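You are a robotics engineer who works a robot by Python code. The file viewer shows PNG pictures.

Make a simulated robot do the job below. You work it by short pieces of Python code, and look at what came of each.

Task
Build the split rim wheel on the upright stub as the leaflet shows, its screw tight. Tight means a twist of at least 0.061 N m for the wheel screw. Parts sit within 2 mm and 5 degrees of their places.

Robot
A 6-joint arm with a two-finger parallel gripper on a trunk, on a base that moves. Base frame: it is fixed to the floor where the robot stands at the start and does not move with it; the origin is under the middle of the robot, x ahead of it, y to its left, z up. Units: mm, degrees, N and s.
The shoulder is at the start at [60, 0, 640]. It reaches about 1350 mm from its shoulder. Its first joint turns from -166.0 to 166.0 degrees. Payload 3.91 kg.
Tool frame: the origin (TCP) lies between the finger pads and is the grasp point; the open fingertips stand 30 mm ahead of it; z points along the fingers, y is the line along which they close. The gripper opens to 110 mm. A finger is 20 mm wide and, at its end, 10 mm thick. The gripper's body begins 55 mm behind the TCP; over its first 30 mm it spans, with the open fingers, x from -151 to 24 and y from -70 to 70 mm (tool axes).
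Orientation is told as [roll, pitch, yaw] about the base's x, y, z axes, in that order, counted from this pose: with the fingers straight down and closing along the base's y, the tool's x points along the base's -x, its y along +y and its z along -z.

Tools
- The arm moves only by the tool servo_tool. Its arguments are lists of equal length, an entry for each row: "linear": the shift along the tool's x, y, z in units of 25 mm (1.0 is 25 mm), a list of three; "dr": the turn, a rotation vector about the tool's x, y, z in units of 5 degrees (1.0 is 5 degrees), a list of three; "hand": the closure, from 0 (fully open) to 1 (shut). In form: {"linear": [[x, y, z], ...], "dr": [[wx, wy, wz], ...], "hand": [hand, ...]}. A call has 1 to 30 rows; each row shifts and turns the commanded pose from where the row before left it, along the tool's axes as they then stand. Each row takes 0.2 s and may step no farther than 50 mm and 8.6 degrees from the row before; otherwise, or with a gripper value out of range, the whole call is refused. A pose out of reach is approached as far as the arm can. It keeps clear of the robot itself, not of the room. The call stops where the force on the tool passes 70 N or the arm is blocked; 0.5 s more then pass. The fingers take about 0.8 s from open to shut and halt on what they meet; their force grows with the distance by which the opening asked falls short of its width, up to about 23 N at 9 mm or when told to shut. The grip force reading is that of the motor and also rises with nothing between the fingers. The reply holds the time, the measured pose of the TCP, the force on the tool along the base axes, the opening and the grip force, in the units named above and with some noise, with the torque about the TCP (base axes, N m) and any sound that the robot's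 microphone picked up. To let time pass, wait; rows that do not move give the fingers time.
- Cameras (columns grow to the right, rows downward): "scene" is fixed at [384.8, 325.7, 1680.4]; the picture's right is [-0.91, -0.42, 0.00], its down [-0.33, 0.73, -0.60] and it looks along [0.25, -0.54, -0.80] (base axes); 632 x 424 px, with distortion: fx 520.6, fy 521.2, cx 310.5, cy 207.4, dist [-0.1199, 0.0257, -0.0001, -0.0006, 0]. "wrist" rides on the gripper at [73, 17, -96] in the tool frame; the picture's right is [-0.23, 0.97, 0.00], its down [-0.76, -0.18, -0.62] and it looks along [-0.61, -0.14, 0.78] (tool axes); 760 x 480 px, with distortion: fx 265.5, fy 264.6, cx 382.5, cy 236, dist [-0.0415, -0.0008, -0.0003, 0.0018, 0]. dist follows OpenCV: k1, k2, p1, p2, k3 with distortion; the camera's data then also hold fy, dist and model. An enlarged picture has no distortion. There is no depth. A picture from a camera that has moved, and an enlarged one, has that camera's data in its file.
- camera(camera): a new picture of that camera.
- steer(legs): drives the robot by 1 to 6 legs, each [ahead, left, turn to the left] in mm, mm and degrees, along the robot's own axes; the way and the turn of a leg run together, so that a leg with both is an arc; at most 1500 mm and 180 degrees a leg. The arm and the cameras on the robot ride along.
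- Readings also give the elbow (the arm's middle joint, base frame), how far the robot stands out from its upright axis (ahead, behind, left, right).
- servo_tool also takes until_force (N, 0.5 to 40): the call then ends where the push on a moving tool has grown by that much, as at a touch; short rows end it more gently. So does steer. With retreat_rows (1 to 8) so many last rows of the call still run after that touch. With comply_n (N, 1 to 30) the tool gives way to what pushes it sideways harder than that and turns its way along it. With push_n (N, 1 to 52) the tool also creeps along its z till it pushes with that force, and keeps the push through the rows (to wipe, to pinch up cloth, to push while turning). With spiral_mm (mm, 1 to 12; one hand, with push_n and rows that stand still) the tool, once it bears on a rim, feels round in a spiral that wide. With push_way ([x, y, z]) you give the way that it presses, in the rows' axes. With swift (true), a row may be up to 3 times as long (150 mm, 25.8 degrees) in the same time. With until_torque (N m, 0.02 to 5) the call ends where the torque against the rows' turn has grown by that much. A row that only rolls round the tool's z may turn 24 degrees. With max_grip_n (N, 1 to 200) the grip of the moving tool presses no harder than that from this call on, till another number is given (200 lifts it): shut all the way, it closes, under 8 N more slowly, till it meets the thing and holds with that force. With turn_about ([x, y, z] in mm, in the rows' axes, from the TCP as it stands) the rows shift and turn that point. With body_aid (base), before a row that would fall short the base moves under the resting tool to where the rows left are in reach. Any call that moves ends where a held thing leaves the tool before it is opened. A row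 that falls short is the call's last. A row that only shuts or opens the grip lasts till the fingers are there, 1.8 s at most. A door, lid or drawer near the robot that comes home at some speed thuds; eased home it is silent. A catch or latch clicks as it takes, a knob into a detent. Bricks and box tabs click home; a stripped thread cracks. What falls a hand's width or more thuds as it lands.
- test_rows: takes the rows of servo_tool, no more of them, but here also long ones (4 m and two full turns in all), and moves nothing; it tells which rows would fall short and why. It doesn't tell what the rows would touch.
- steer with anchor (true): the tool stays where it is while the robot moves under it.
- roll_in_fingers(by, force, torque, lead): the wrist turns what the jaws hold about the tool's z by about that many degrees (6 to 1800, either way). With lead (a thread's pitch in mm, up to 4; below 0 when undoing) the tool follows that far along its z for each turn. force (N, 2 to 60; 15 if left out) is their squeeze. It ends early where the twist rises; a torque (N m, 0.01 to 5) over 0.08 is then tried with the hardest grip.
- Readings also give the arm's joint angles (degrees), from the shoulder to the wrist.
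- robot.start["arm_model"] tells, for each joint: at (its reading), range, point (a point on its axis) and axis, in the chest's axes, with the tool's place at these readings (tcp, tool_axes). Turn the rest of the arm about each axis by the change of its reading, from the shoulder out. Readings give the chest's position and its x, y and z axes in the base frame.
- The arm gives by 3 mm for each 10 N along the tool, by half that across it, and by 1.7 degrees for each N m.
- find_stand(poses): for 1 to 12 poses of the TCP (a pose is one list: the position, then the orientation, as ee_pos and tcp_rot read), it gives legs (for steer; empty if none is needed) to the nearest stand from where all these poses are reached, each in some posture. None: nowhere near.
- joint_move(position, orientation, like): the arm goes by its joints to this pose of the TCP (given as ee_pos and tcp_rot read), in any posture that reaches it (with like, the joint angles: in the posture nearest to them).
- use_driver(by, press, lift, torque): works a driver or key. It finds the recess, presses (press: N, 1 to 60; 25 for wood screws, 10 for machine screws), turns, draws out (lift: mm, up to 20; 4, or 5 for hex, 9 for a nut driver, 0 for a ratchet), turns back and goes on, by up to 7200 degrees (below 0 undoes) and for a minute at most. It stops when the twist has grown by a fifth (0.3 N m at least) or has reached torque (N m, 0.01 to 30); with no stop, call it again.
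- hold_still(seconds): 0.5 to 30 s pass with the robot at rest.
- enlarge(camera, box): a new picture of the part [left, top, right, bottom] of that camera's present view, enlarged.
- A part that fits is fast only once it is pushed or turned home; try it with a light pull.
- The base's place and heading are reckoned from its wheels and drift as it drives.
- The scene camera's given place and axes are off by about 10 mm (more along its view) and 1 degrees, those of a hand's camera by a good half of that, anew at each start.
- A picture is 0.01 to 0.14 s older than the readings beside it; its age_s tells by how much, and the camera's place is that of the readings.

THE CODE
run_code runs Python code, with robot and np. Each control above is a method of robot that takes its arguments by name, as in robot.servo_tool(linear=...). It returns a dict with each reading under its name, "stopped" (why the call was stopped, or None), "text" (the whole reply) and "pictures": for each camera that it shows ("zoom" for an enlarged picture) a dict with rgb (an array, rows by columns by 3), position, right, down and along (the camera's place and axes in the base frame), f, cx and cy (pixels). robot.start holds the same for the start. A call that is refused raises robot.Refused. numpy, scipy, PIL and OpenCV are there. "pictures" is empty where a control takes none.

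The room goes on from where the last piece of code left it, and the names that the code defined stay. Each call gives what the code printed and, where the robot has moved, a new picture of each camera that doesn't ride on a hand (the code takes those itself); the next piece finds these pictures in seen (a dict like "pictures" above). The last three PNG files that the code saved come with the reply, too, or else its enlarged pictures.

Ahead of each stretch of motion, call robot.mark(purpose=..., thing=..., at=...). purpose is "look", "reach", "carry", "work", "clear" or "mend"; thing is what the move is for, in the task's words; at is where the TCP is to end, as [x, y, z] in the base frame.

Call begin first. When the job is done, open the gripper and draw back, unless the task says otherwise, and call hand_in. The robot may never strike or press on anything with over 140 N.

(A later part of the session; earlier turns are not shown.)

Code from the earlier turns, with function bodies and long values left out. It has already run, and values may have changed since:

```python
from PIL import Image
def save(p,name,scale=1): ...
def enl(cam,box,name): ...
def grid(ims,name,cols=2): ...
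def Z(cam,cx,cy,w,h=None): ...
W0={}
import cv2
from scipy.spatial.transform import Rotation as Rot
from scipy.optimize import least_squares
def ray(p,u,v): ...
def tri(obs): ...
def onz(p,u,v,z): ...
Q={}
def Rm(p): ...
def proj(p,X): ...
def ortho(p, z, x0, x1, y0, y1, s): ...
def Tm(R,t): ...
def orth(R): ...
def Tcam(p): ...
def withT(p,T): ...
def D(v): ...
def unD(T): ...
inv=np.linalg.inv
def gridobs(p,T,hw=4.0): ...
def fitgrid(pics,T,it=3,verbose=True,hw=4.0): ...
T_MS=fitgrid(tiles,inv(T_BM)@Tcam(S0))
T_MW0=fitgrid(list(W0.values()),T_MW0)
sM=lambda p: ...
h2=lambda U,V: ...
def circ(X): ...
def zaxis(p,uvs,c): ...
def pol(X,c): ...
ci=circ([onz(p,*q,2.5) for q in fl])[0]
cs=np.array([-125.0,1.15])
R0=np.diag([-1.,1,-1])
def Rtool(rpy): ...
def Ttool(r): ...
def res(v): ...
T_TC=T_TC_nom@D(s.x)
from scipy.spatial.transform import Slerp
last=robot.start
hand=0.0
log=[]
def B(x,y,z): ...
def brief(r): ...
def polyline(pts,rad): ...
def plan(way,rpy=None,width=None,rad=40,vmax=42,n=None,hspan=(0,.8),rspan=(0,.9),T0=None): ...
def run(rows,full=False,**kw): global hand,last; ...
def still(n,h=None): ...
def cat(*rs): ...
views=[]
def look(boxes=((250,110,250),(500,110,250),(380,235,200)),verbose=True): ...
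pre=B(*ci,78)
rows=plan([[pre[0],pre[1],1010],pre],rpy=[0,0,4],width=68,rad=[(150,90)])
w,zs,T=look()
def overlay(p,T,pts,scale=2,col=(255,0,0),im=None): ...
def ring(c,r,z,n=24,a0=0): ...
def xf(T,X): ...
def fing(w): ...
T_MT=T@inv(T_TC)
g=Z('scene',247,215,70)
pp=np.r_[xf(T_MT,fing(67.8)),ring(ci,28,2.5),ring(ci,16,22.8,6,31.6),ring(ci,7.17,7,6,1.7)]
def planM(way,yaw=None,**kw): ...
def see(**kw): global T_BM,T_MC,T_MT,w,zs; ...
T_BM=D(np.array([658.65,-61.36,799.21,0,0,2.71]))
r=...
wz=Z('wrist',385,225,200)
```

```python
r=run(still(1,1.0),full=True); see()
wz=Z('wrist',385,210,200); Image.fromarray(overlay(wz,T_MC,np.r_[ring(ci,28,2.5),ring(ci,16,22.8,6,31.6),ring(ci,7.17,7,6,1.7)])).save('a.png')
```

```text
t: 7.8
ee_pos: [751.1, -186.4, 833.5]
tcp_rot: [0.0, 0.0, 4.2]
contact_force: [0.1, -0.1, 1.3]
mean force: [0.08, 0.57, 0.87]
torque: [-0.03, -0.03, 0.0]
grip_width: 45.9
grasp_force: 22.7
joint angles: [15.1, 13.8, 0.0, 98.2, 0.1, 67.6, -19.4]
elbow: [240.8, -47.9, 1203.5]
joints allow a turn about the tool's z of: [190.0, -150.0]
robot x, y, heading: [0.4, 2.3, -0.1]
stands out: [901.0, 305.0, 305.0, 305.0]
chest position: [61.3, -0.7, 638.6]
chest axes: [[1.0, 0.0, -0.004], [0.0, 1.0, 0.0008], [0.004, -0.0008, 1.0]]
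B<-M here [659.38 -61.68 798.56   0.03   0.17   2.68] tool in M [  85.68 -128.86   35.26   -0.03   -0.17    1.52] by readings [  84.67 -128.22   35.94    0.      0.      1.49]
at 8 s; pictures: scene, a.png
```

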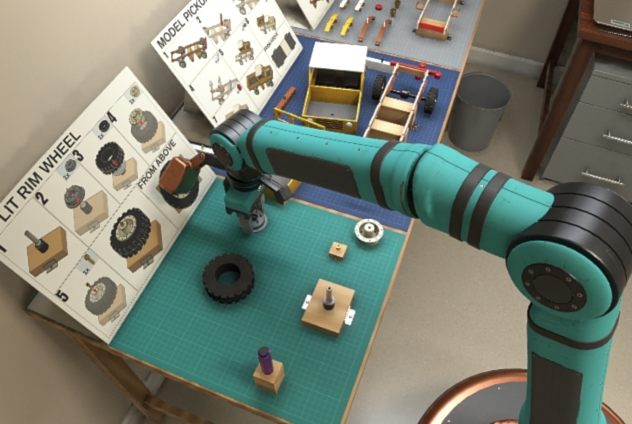

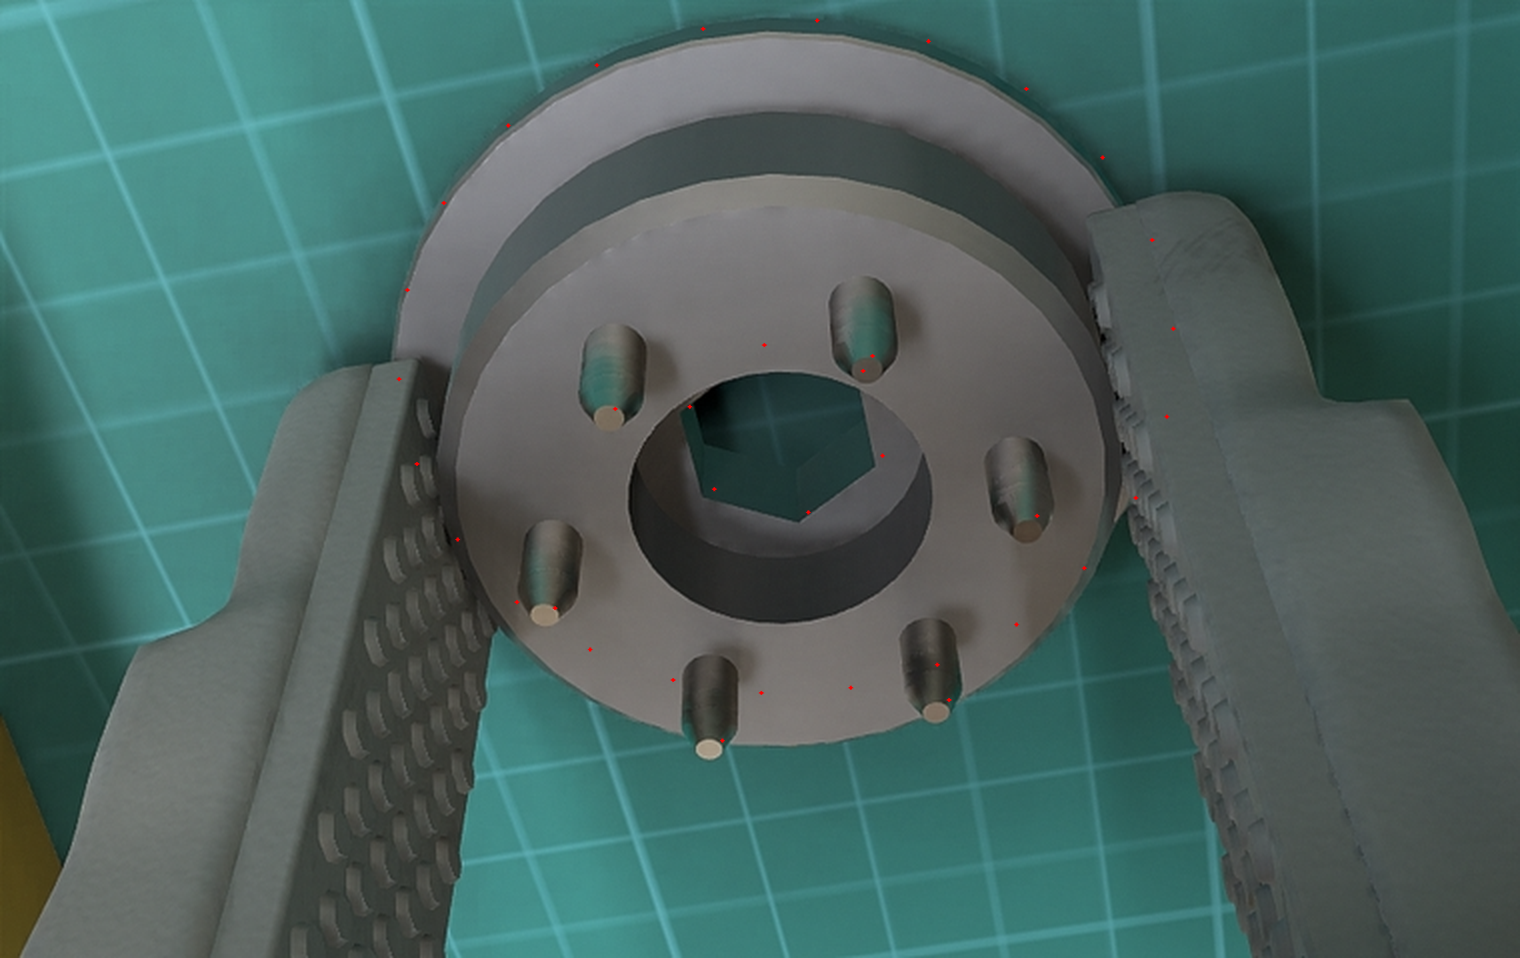

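```python
def fitpose(obs,T0,prior=None):
    # obs: list of (pic with pose in frame F, model pts (candidates), list of uv)
    pairs=[]
    for p,M_,uvs in obs:
        pr=proj(p,xf(T0,M_))
        for uv in uvs: pairs.append((p,M_[np.argmin(np.linalg.norm(pr-uv,axis=1))],np.array(uv)))
    def res(v):
        r=np.concatenate([proj(p,xf(T0@D(v),X))-uv for p,X,uv in pairs])
        return r if prior is None else np.r_[r,v/np.array(prior)]
    s=least_squares(res,np.zeros(6)); print(' fit rms px',np.sqrt(np.mean(s.fun**2)).round(2)); return T0@D(s.x)
INN=np.r_[ring((0,0),16,22.8,6,30),ring((0,0),7.17,7,6,0)]
uvi=[h2(*q) for q in [(866,369),(1028,530),(935,712),(708,749),(544,615),(609,417),(703,497),(800,522),(876,466)]]
T_MP=fitpose([(withT(wz,T_MC),INN,uvi)],D(np.array([*ci,0,0,0,1.7]))); print(unD(T_MP))
T_TP=inv(T_MT)@T_MP; wz_grasp=wz
def toolfor(x,y,z,yaw):
    T=D(np.array([x,y,z,0,0,yaw]))@inv(T_TP)
    return T[:3,3],Rot.from_matrix(T[:3,:3]@R0).as_euler('xyz',degrees=True)
pos,rpy=toolfor(*cs,90,-2.3); print(pos,rpy)
assert abs(rpy[0])<1.5 and abs(rpy[1])<1.5
robot.mark(purpose='carry',thing='inner rim half',at=B(*toolfor(*cs,39.6,-2.3)[0]).tolist())
p0=T_MT[:3,3]
r=run(planM([[p0[0],p0[1],150],[pos[0],pos[1],150],pos],yaw=[0,0,rpy[2]],rad=[(90,100),(80,22)]))
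see()
wz=Z('wrist',385,210,200); T_MP=T_MT@T_TP; print(unD(T_MP))
STUB=np.r_[ring(cs,10.9,39.6),ring(cs,6.93,39.6,6,-2.3),ring(cs,6.93,45.4,6,-2.3),ring(cs,4,81.9,12)]
pp=np.r_[xf(T_MP,np.r_[INN,ring((0,0),28,2.5)]),STUB]
Image.fromarray(overlay(wz,T_MC,pp)).save('a.png')
u=proj(withT(w,T_MC),[*cs,50]); wz2=Z('wrist',*u,110); Image.fromarray(overlay(wz2,T_MC,pp)).save('b.png')
g=Z('scene',329,285,70); Image.fromarray(overlay(g,T_MS,pp)).save('c.png')
```

```text
fit rms px 1.72
[  86.44 -128.66    1.39    0.53    0.46    0.45]
[-126.03    1.31  123.87] [-0.57 -0.62 -1.23]
t 10.7 pos [533.8, -65.0, 920.9] rot [-0.2, 0.2, 1.4] F [0.6, 0.4, -0.7] T [0.03, 0.01, 0.01] w 45.9 g 22.6 STOP: None
B<-M here [658.26 -60.81 798.5   -0.05   0.04   2.78] tool in M [-124.61    1.76  122.31   -0.15    0.16   -1.38] by readings [-125.64    2.68  122.66   -0.2     0.2    -1.31]
[-124.03    1.86   88.43    0.42    0.78   -2.45]
at 11 s; pictures: scene, a.png, b.png, c.png
```

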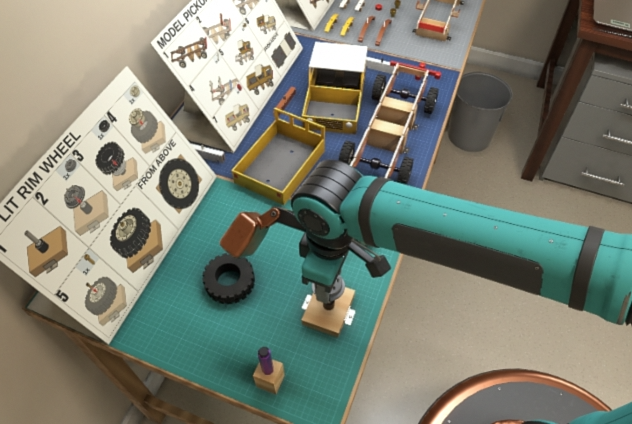

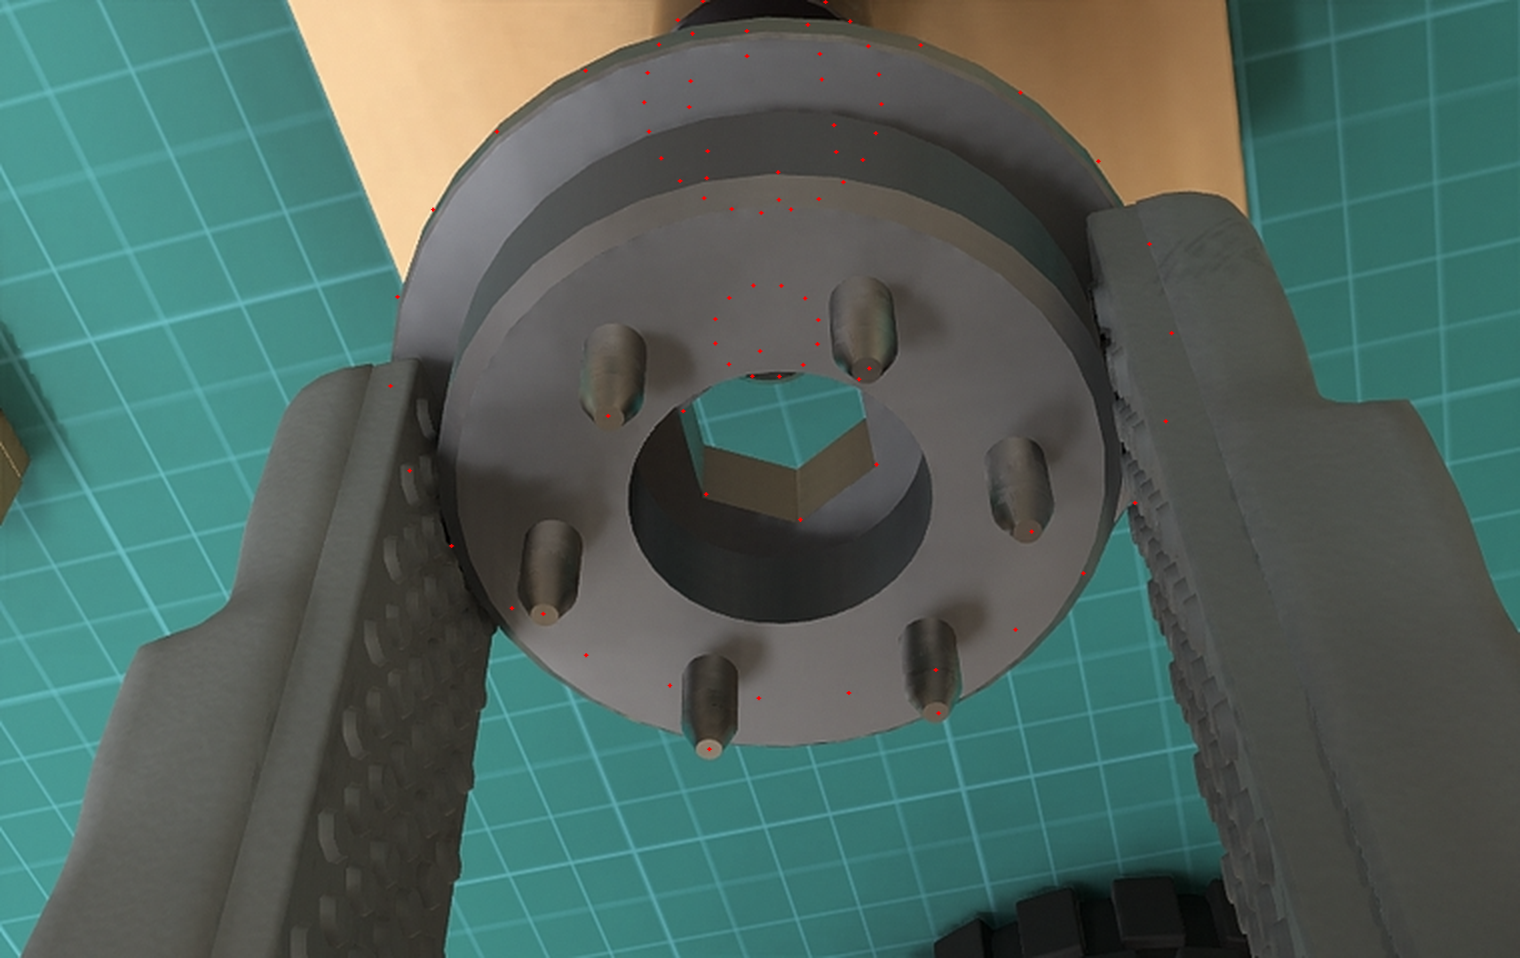

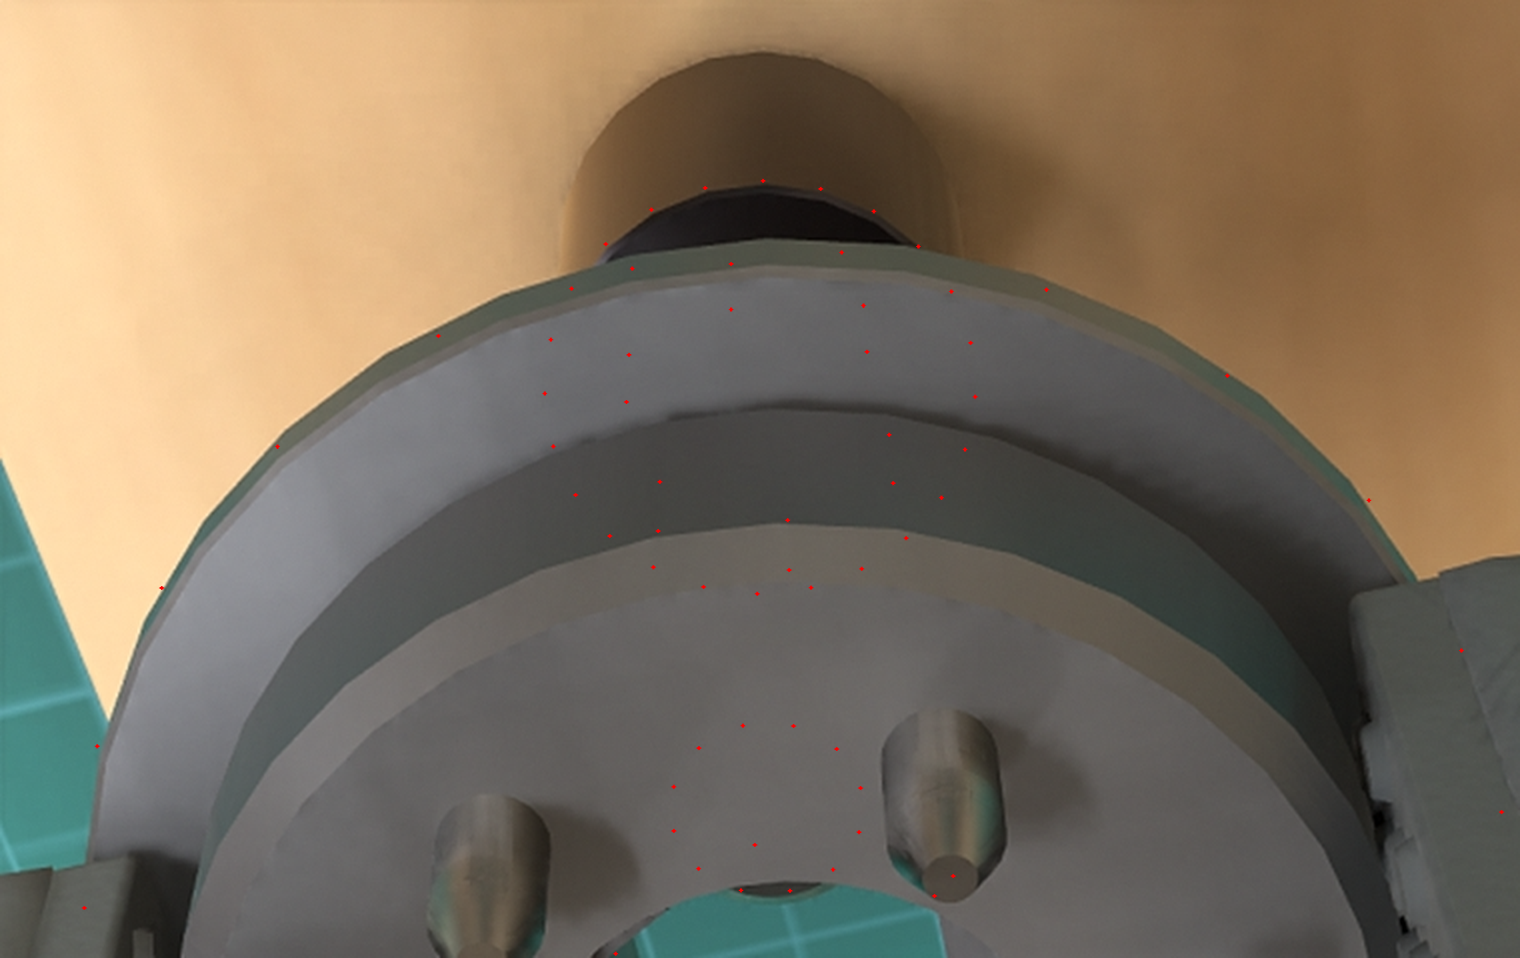

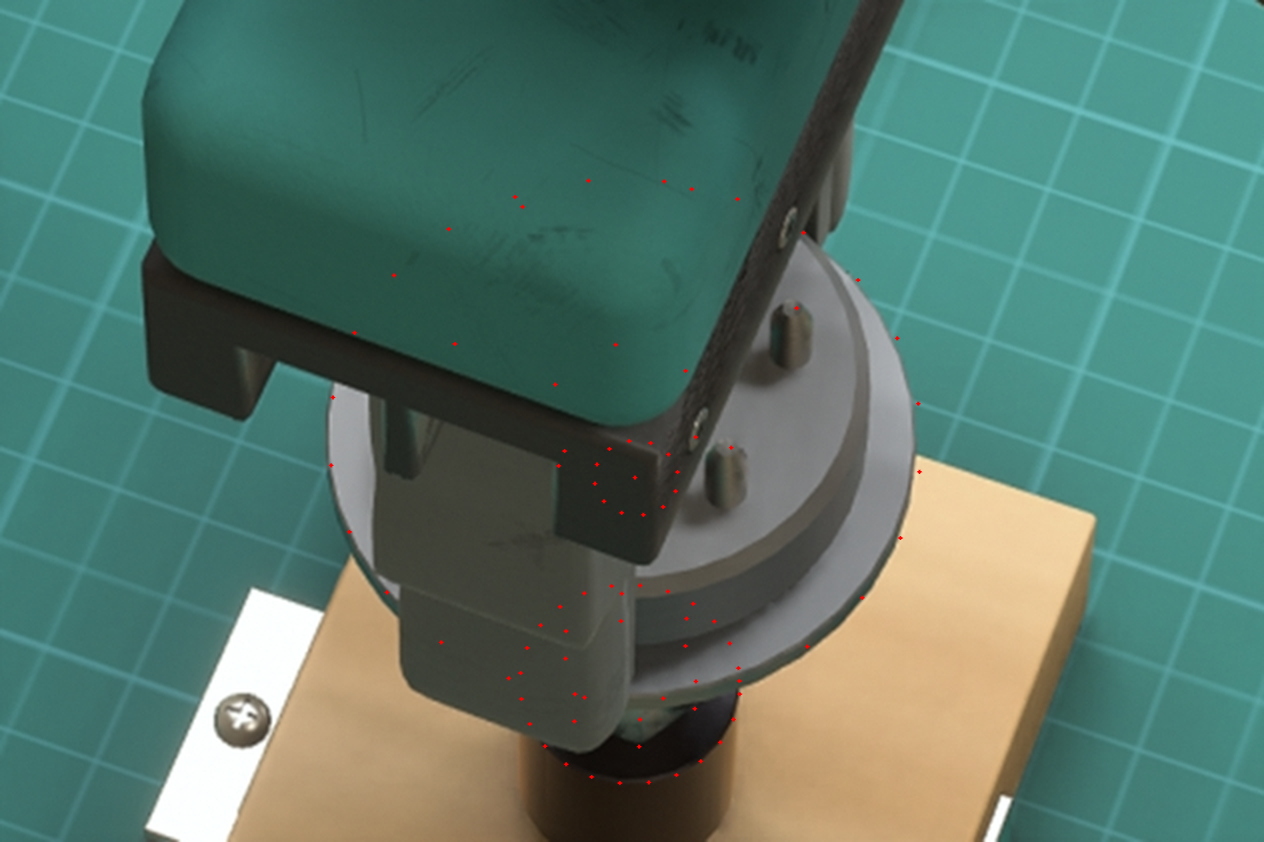

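```python
INN=np.r_[ring((0,0),16,22.8,6,30),ring((0,0),7.3,7,6,0)]
T_MP=fitpose([(withT(wz,T_MC),INN,uvi),(withT(g,T_MS),INN,[h2(792,310),h2(727,449)]*3)],D(np.array([-124,1.8,88,-.1,.3,-2.4])),prior=[9,9,9,.2,.2,9]); print(unD(T_MP))
T_TP=inv(T_MT)@T_MP; print(unD(views[-2][1]@inv(T_TC)@T_TP))
print(pol([onz(withT(wz,inv(T_MP)@T_MC),*q,7) for q in uvi[6:]],np.zeros(2)),pol([onz(withT(wz,inv(T_MP)@T_MC),*q,22.8) for q in uvi[:6]],np.zeros(2)))
print(pol([onz(withT(wz,inv(T_MP)@T_MC),*h2(*q),0) for q in [(705,445),(797,469),(866,417)]],np.zeros(2)))
a=overlay(W0['stub'],T_MW0,np.r_[ring(cs,6.93,39.6,6,-2.3),ring(cs,6.93,45.4,6,-2.3)],scale=8)[1900:2900,2900:4000]; Image.fromarray(a).save('a.png')
a=overlay(Q['stub'],T_MS,np.r_[ring(cs,6.93,39.6,6,-2.3),ring(cs,6.93,45.4,6,-2.3)],scale=6)[1100:1900,1400:2400]; Image.fromarray(a).save('b.png')
```

```text
fit rms px 1.12
[-123.55    1.66   87.83    0.05    0.46   -2.5 ]
[  86.93 -128.84    0.79    0.17    0.14    0.39]
(array([7.42, 7.36, 7.29]), array([-59.82,   0.23,  59.44])) (array([15.81, 15.86, 15.92, 16.12, 16.07, 15.91]), array([ 150.43,   89.98,   29.41,  -30.26,  -89.41, -149.55]))
(array([7.44, 7.38, 7.05]), array([-59.12,  -0.36,  56.2 ]))
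at 11 s; pictures: a.png, b.png
```

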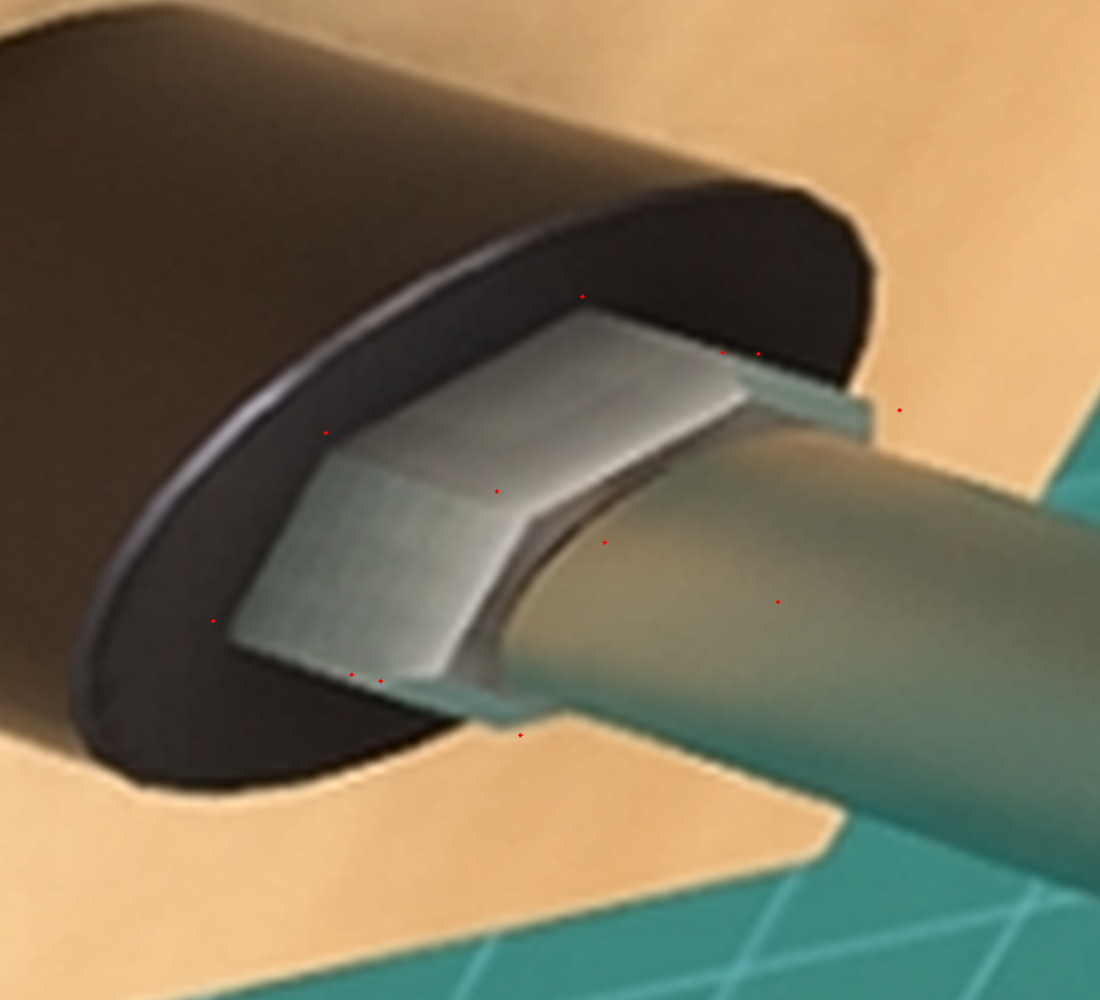

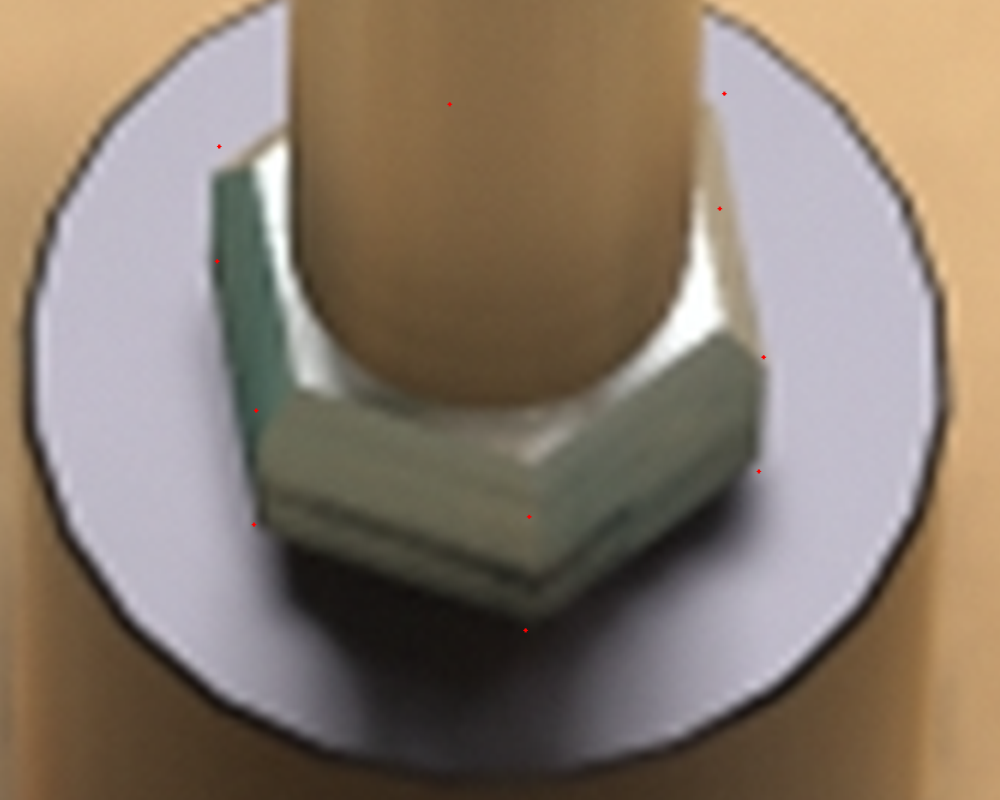

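```python
pos1,rpy=toolfor(*cs,84,-1); pos2,_=toolfor(*cs,49.5,-1); print(pos1,rpy)
r=run(planM([pos1,pos2],yaw=rpy,rad=1.5,n=9,rspan=(0,.3)),until_force=6)
see(); T_MP=T_MT@T_TP; print('part',unD(T_MP))
wz=Z('wrist',385,210,200)
pp=np.r_[xf(T_MP,np.r_[INN,ring((0,0),28,2.5)]),ring(cs,4,81.9,12)]
Image.fromarray(overlay(wz,T_MC,pp)).save('a.png')
```

```text
[-126.34    1.26  118.47] [-0.2  -0.3   0.12]
t 13.1 pos [532.8, -65.2, 883.0] rot [-0.4, -0.5, 2.9] F [0.7, 0.2, 0.5] T [-0.03, 0.0, 0.03] w 45.9 g 23.1 STOP: None
B<-M here [660.32 -60.45 797.72  -0.05   0.     2.68] tool in M [-127.6     1.13   85.27   -0.35   -0.5     0.22] by readings [-125.61    1.61   84.41   -0.4    -0.5     0.19]
part [-126.15    0.94   50.81   -0.14   -0.2    -0.9 ]
at 13 s; pictures: scene, a.png
```

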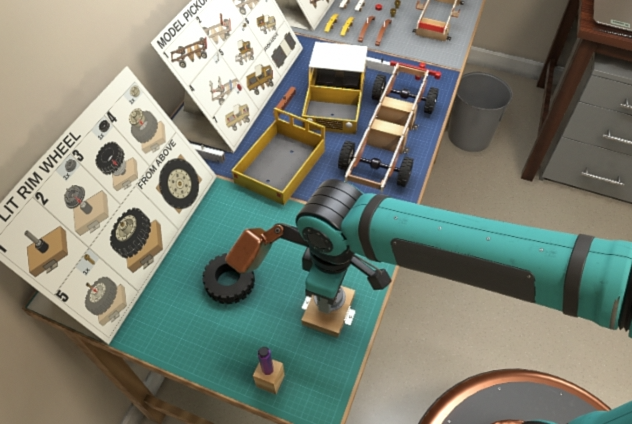

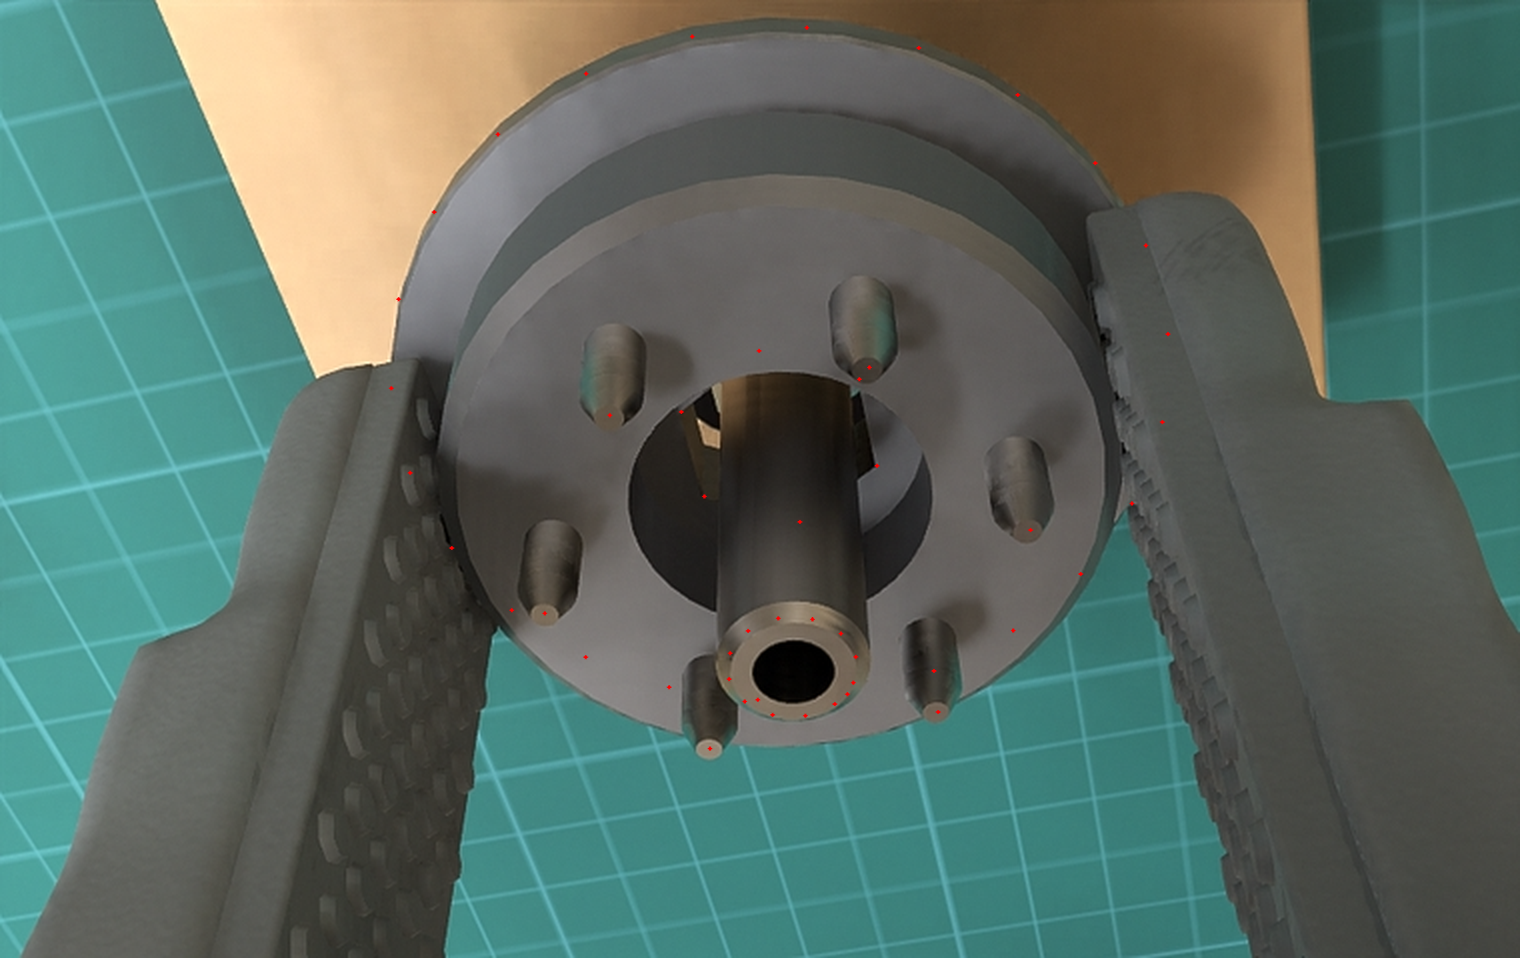

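```python
c2=cs+[.35,0]
pos1,rpy=toolfor(*c2,48,-1); pos2,_=toolfor(*c2,36.5,-1)
r=run(planM([pos1,pos2],yaw=rpy,rad=1,n=8,rspan=(0,.3)),until_force=6,full=True)
see(); T_MP=T_MT@T_TP; print('part',unD(T_MP))
wz=Z('wrist',385,210,200)
pp=np.r_[xf(T_MP,np.r_[INN,ring((0,0),28,2.5)]),ring(cs,4,81.9,12)]
Image.fromarray(overlay(wz,T_MC,pp)).save('a.png')
```

```text
t: 15.1
ee_pos: [534.6, -66.2, 873.2]
tcp_rot: [0.0, 0.1, 3.0]
contact_force: [-4.2, -0.5, 0.5]
torque: [0.06, 0.11, 0.03]
grip_width: 45.9
grasp_force: 22.2
joint angles: [8.0, -9.4, 0.0, 120.3, 0.2, 69.0, -11.0]
elbow: [7.1, 5.1, 1232.3]
joints allow a turn about the tool's z of: [180.0, -160.0]
robot x, y, heading: [0.4, 2.3, -0.1]
stands out: [684.0, 305.0, 305.0, 305.0]
chest position: [61.9, 0.4, 639.3]
chest axes: [[1.0, 0.0, -0.0018], [0.0, 1.0, 0.0001], [0.0018, -0.0001, 1.0]]
stopped in row 8: the force on the tool changed by as much as was asked; the commanded pose now lies on the row's line, as far along as the tool got
B<-M here [660.29 -61.61 797.65  -0.16   0.14   2.76] tool in M [-125.96    1.24   75.23    0.16   -0.05    0.24] by readings [-125.85    0.05   75.47   -0.      0.1     0.29]
part [-124.77    1.36   40.75    0.36    0.26   -0.88]
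at 15 s; pictures: scene, a.png
```

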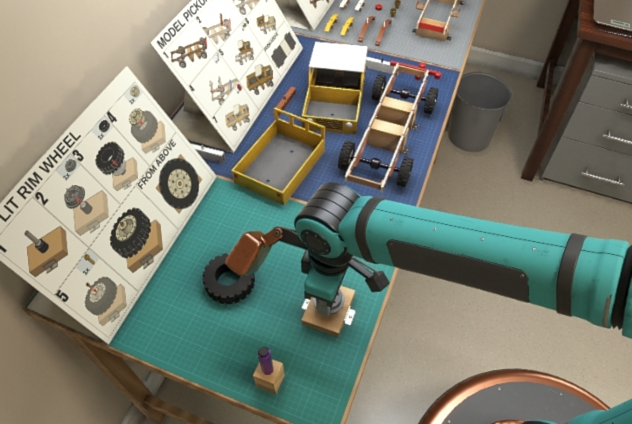

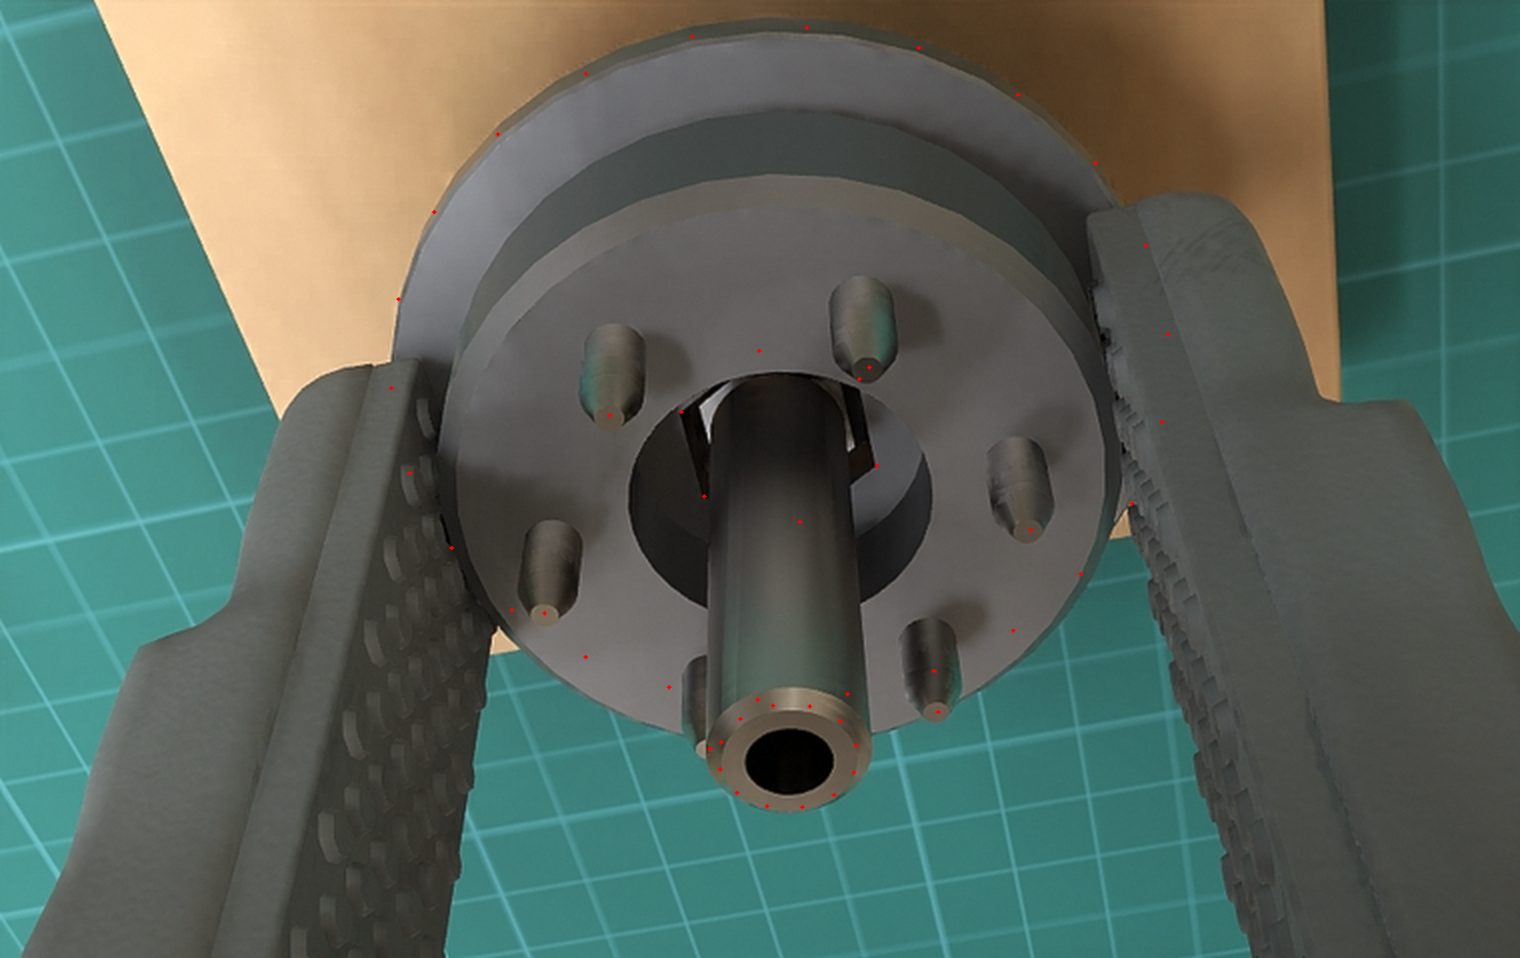

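```python
p0=T_MT[:3,3].copy()
r=run(planM([p0+[-.5,0,-1.5]],n=2)); see(); print('part',unD(T_MT@T_TP))
p0=T_MT[:3,3].copy()
ct=np.array([69.57,15.0])
robot.mark(purpose='clear',thing='inner rim half',at=B(*p0).tolist())
r=run(still(1,1-66/110))
robot.mark(purpose='reach',thing='tyre',at=B(*ct,37).tolist())
r=run(planM([[p0[0],p0[1],135],[*ct,125],[*ct,72]],yaw=0,width=110,rad=[(40,80),(80,40)],hspan=(0,.5)))
see()
g=Z('scene',329,297,50); save(g,'a.png',2)
wz=Z('wrist',385,185,290)
Image.fromarray(overlay(wz,T_MC,np.r_[ring(ct,24,30),ring(ct,48,26,40)])).save('b.png')
```

```text
t 15.5 pos [534.6, -66.2, 873.2] rot [0.0, 0.1, 3.0] F [-4.1, 0.1, 3.8] T [-0.01, 0.07, 0.02] w 45.9 g 23.3 STOP: None
B<-M here [660.28 -61.62 797.63  -0.17   0.15   2.75] tool in M [-125.97    1.24   75.23    0.16   -0.06    0.25] by readings [-125.96    1.24   75.23   -0.      0.1     0.29]
part [-124.78    1.36   40.75    0.36    0.25   -0.87]
t 16.9 pos [534.1, -66.2, 873.1] rot [0.1, 0.2, 3.0] F [-0.2, -0.3, -0.3] T [0.01, -0.01, 0.02] w 66.0 g 0.1 STOP: None
t 19.2 pos [727.8, -42.3, 869.5] rot [-0.1, -0.3, 2.5] F [-0.6, -0.3, 0.4] T [-0.02, 0.02, 0.03] w 109.7 g 0.0 STOP: None
B<-M here [659.26 -60.74 797.13  -0.12   0.     2.73] tool in M [69.34 15.01 72.41  0.02 -0.3  -0.23] by readings [68.15 15.98 71.53 -0.1  -0.3  -0.21]
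at 19 s; pictures: scene, a.png, b.png
```

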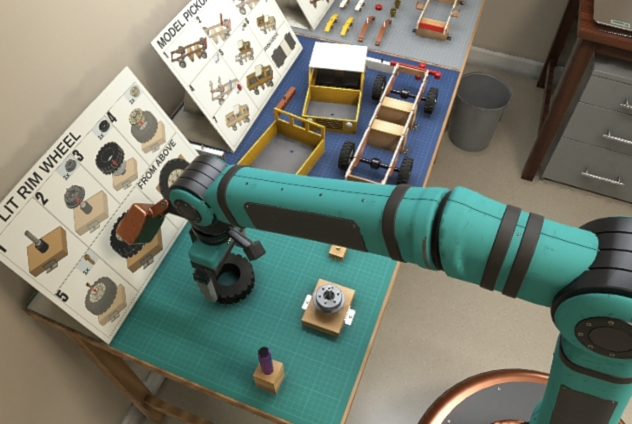

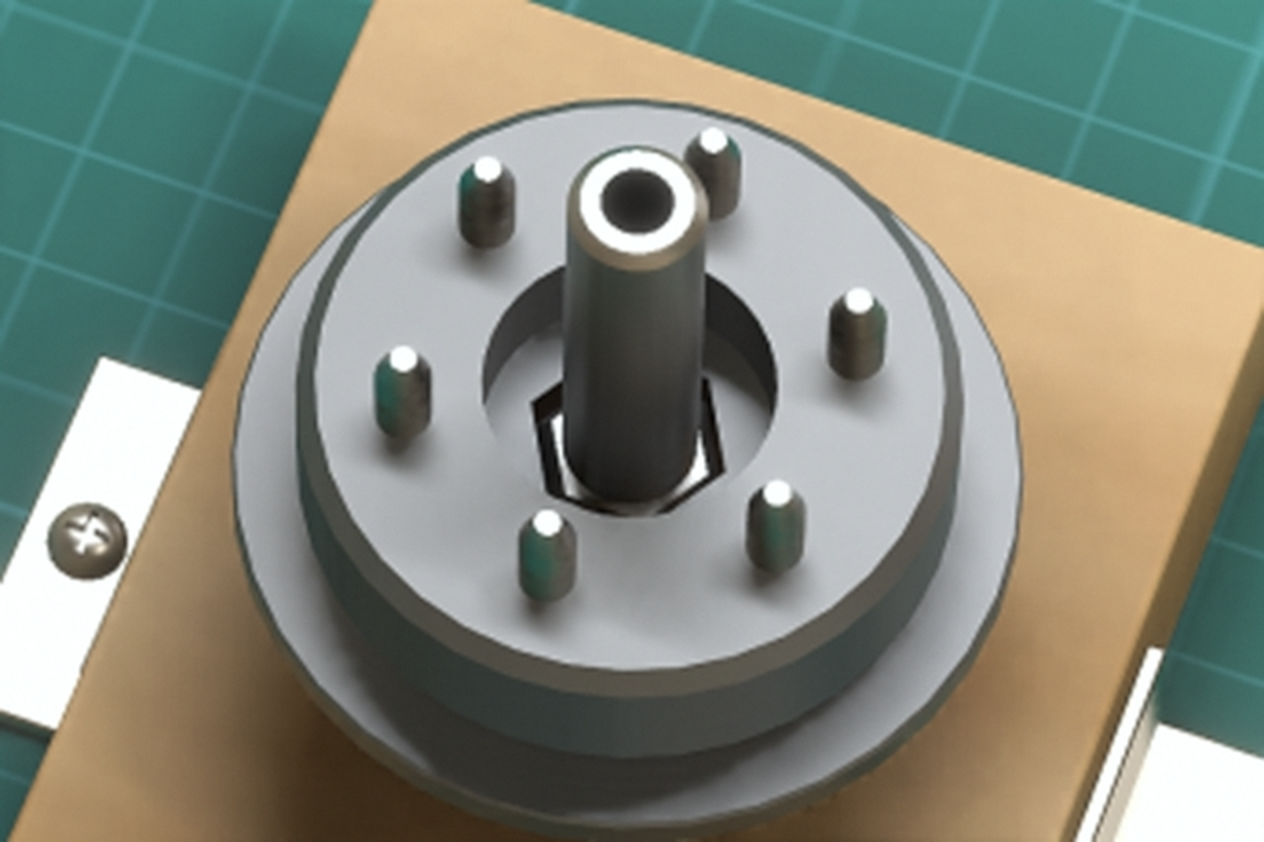

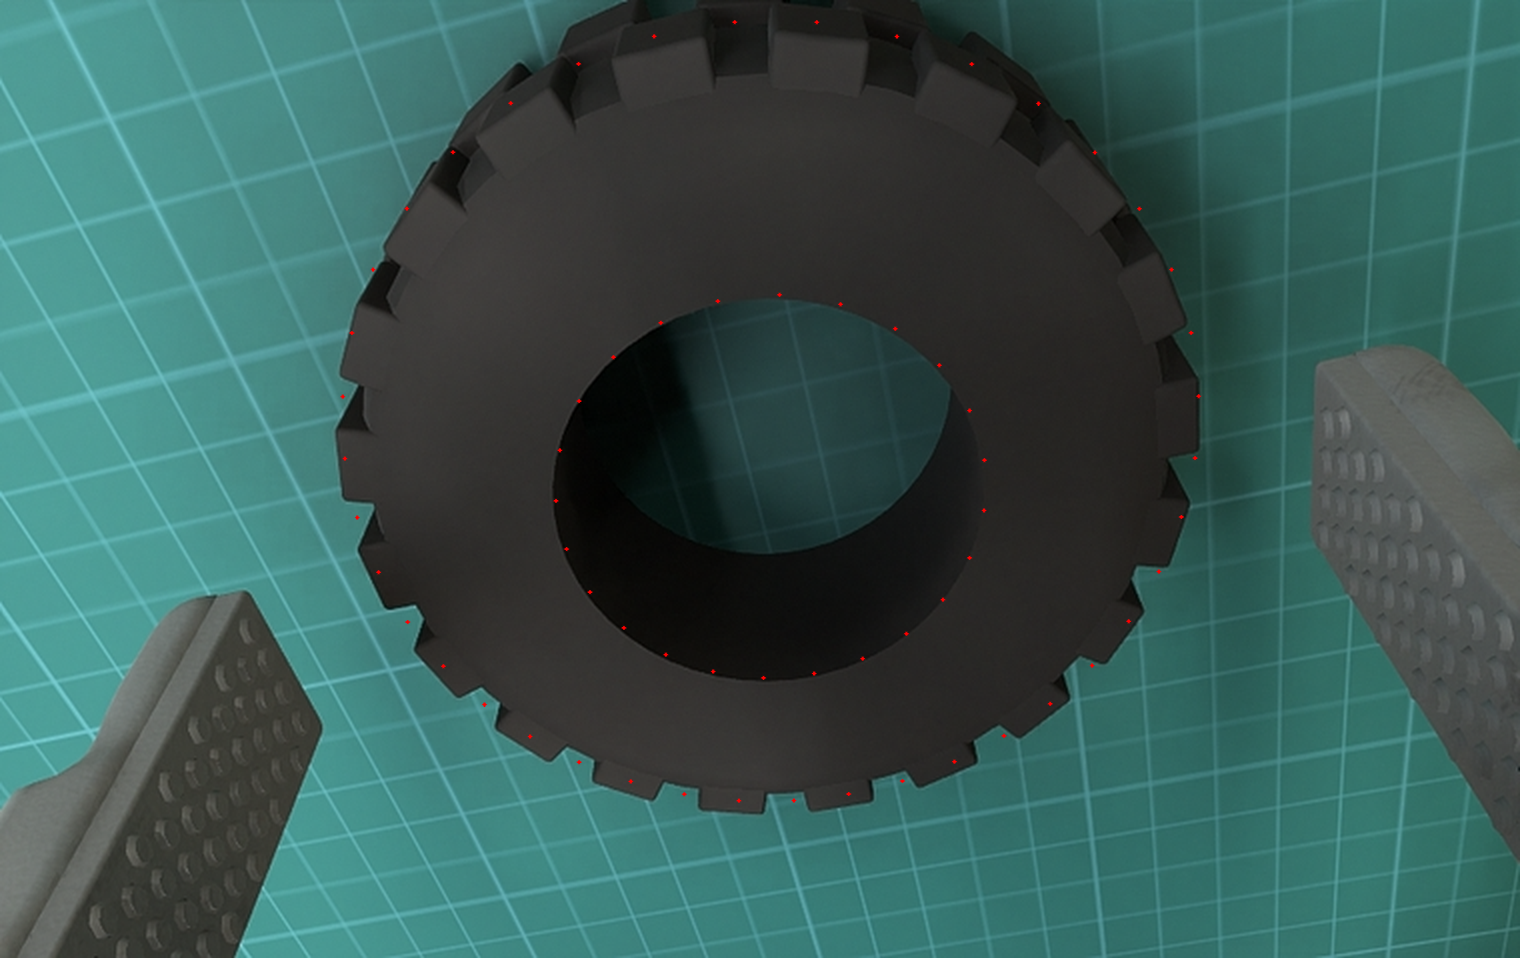

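```python
ptips=[h2(*q) for q in [(487,168),(712,139),(858,299),(777,492),(547,522),(403,358)]]
zz,cc=zaxis(sM(g),ptips,cs); print('pins',zz,cc,pol([onz(sM(g),*q,zz) for q in ptips],cc[0])[1]%60)
pin_a=np.mean(pol([onz(sM(g),*q,zz) for q in ptips],cc[0])[1]%60); g_inner=g
ct=np.array([69.85,14.85])
r=run(planM([[ct[0]+.3,ct[1],36]],yaw=0,n=6)); see()
if np.abs(T_MT[:2,3]-ct).max()<2:
    r=run(still(1,1.0)); see()
wz=Z('wrist',385,215,320); save(wz,'a.png',2)
```

```text
pins 63.45 (array([-124.82,    1.21]), np.float64(15.99), np.float64(0.01)) [29.28 29.38 29.35 29.3  29.17 29.24]
t 20.7 pos [729.9, -44.0, 832.5] rot [-0.2, 0.3, 3.0] F [0.1, 0.3, 0.8] T [0.02, 0.01, 0.01] w 109.7 g 0.0 STOP: None
B<-M here [660.09 -61.78 797.62  -0.04   0.07   2.74] tool in M [70.54 14.4  34.97 -0.17  0.23  0.26] by readings [71.35 13.21 35.41 -0.2   0.3   0.29]
t 21.7 pos [730.3, -44.3, 832.4] rot [0.0, 0.5, 3.0] F [-1.7, 0.8, 0.8] T [0.08, -0.01, 0.03] w 94.8 g 22.7 STOP: None
B<-M here [659.96 -61.61 797.8   -0.01   0.18   2.71] tool in M [70.97 13.96 34.83  0.    0.32  0.29] by readings [70.93 14.08 34.87 -0.    0.5   0.29]
at 22 s; pictures: scene, a.png
```

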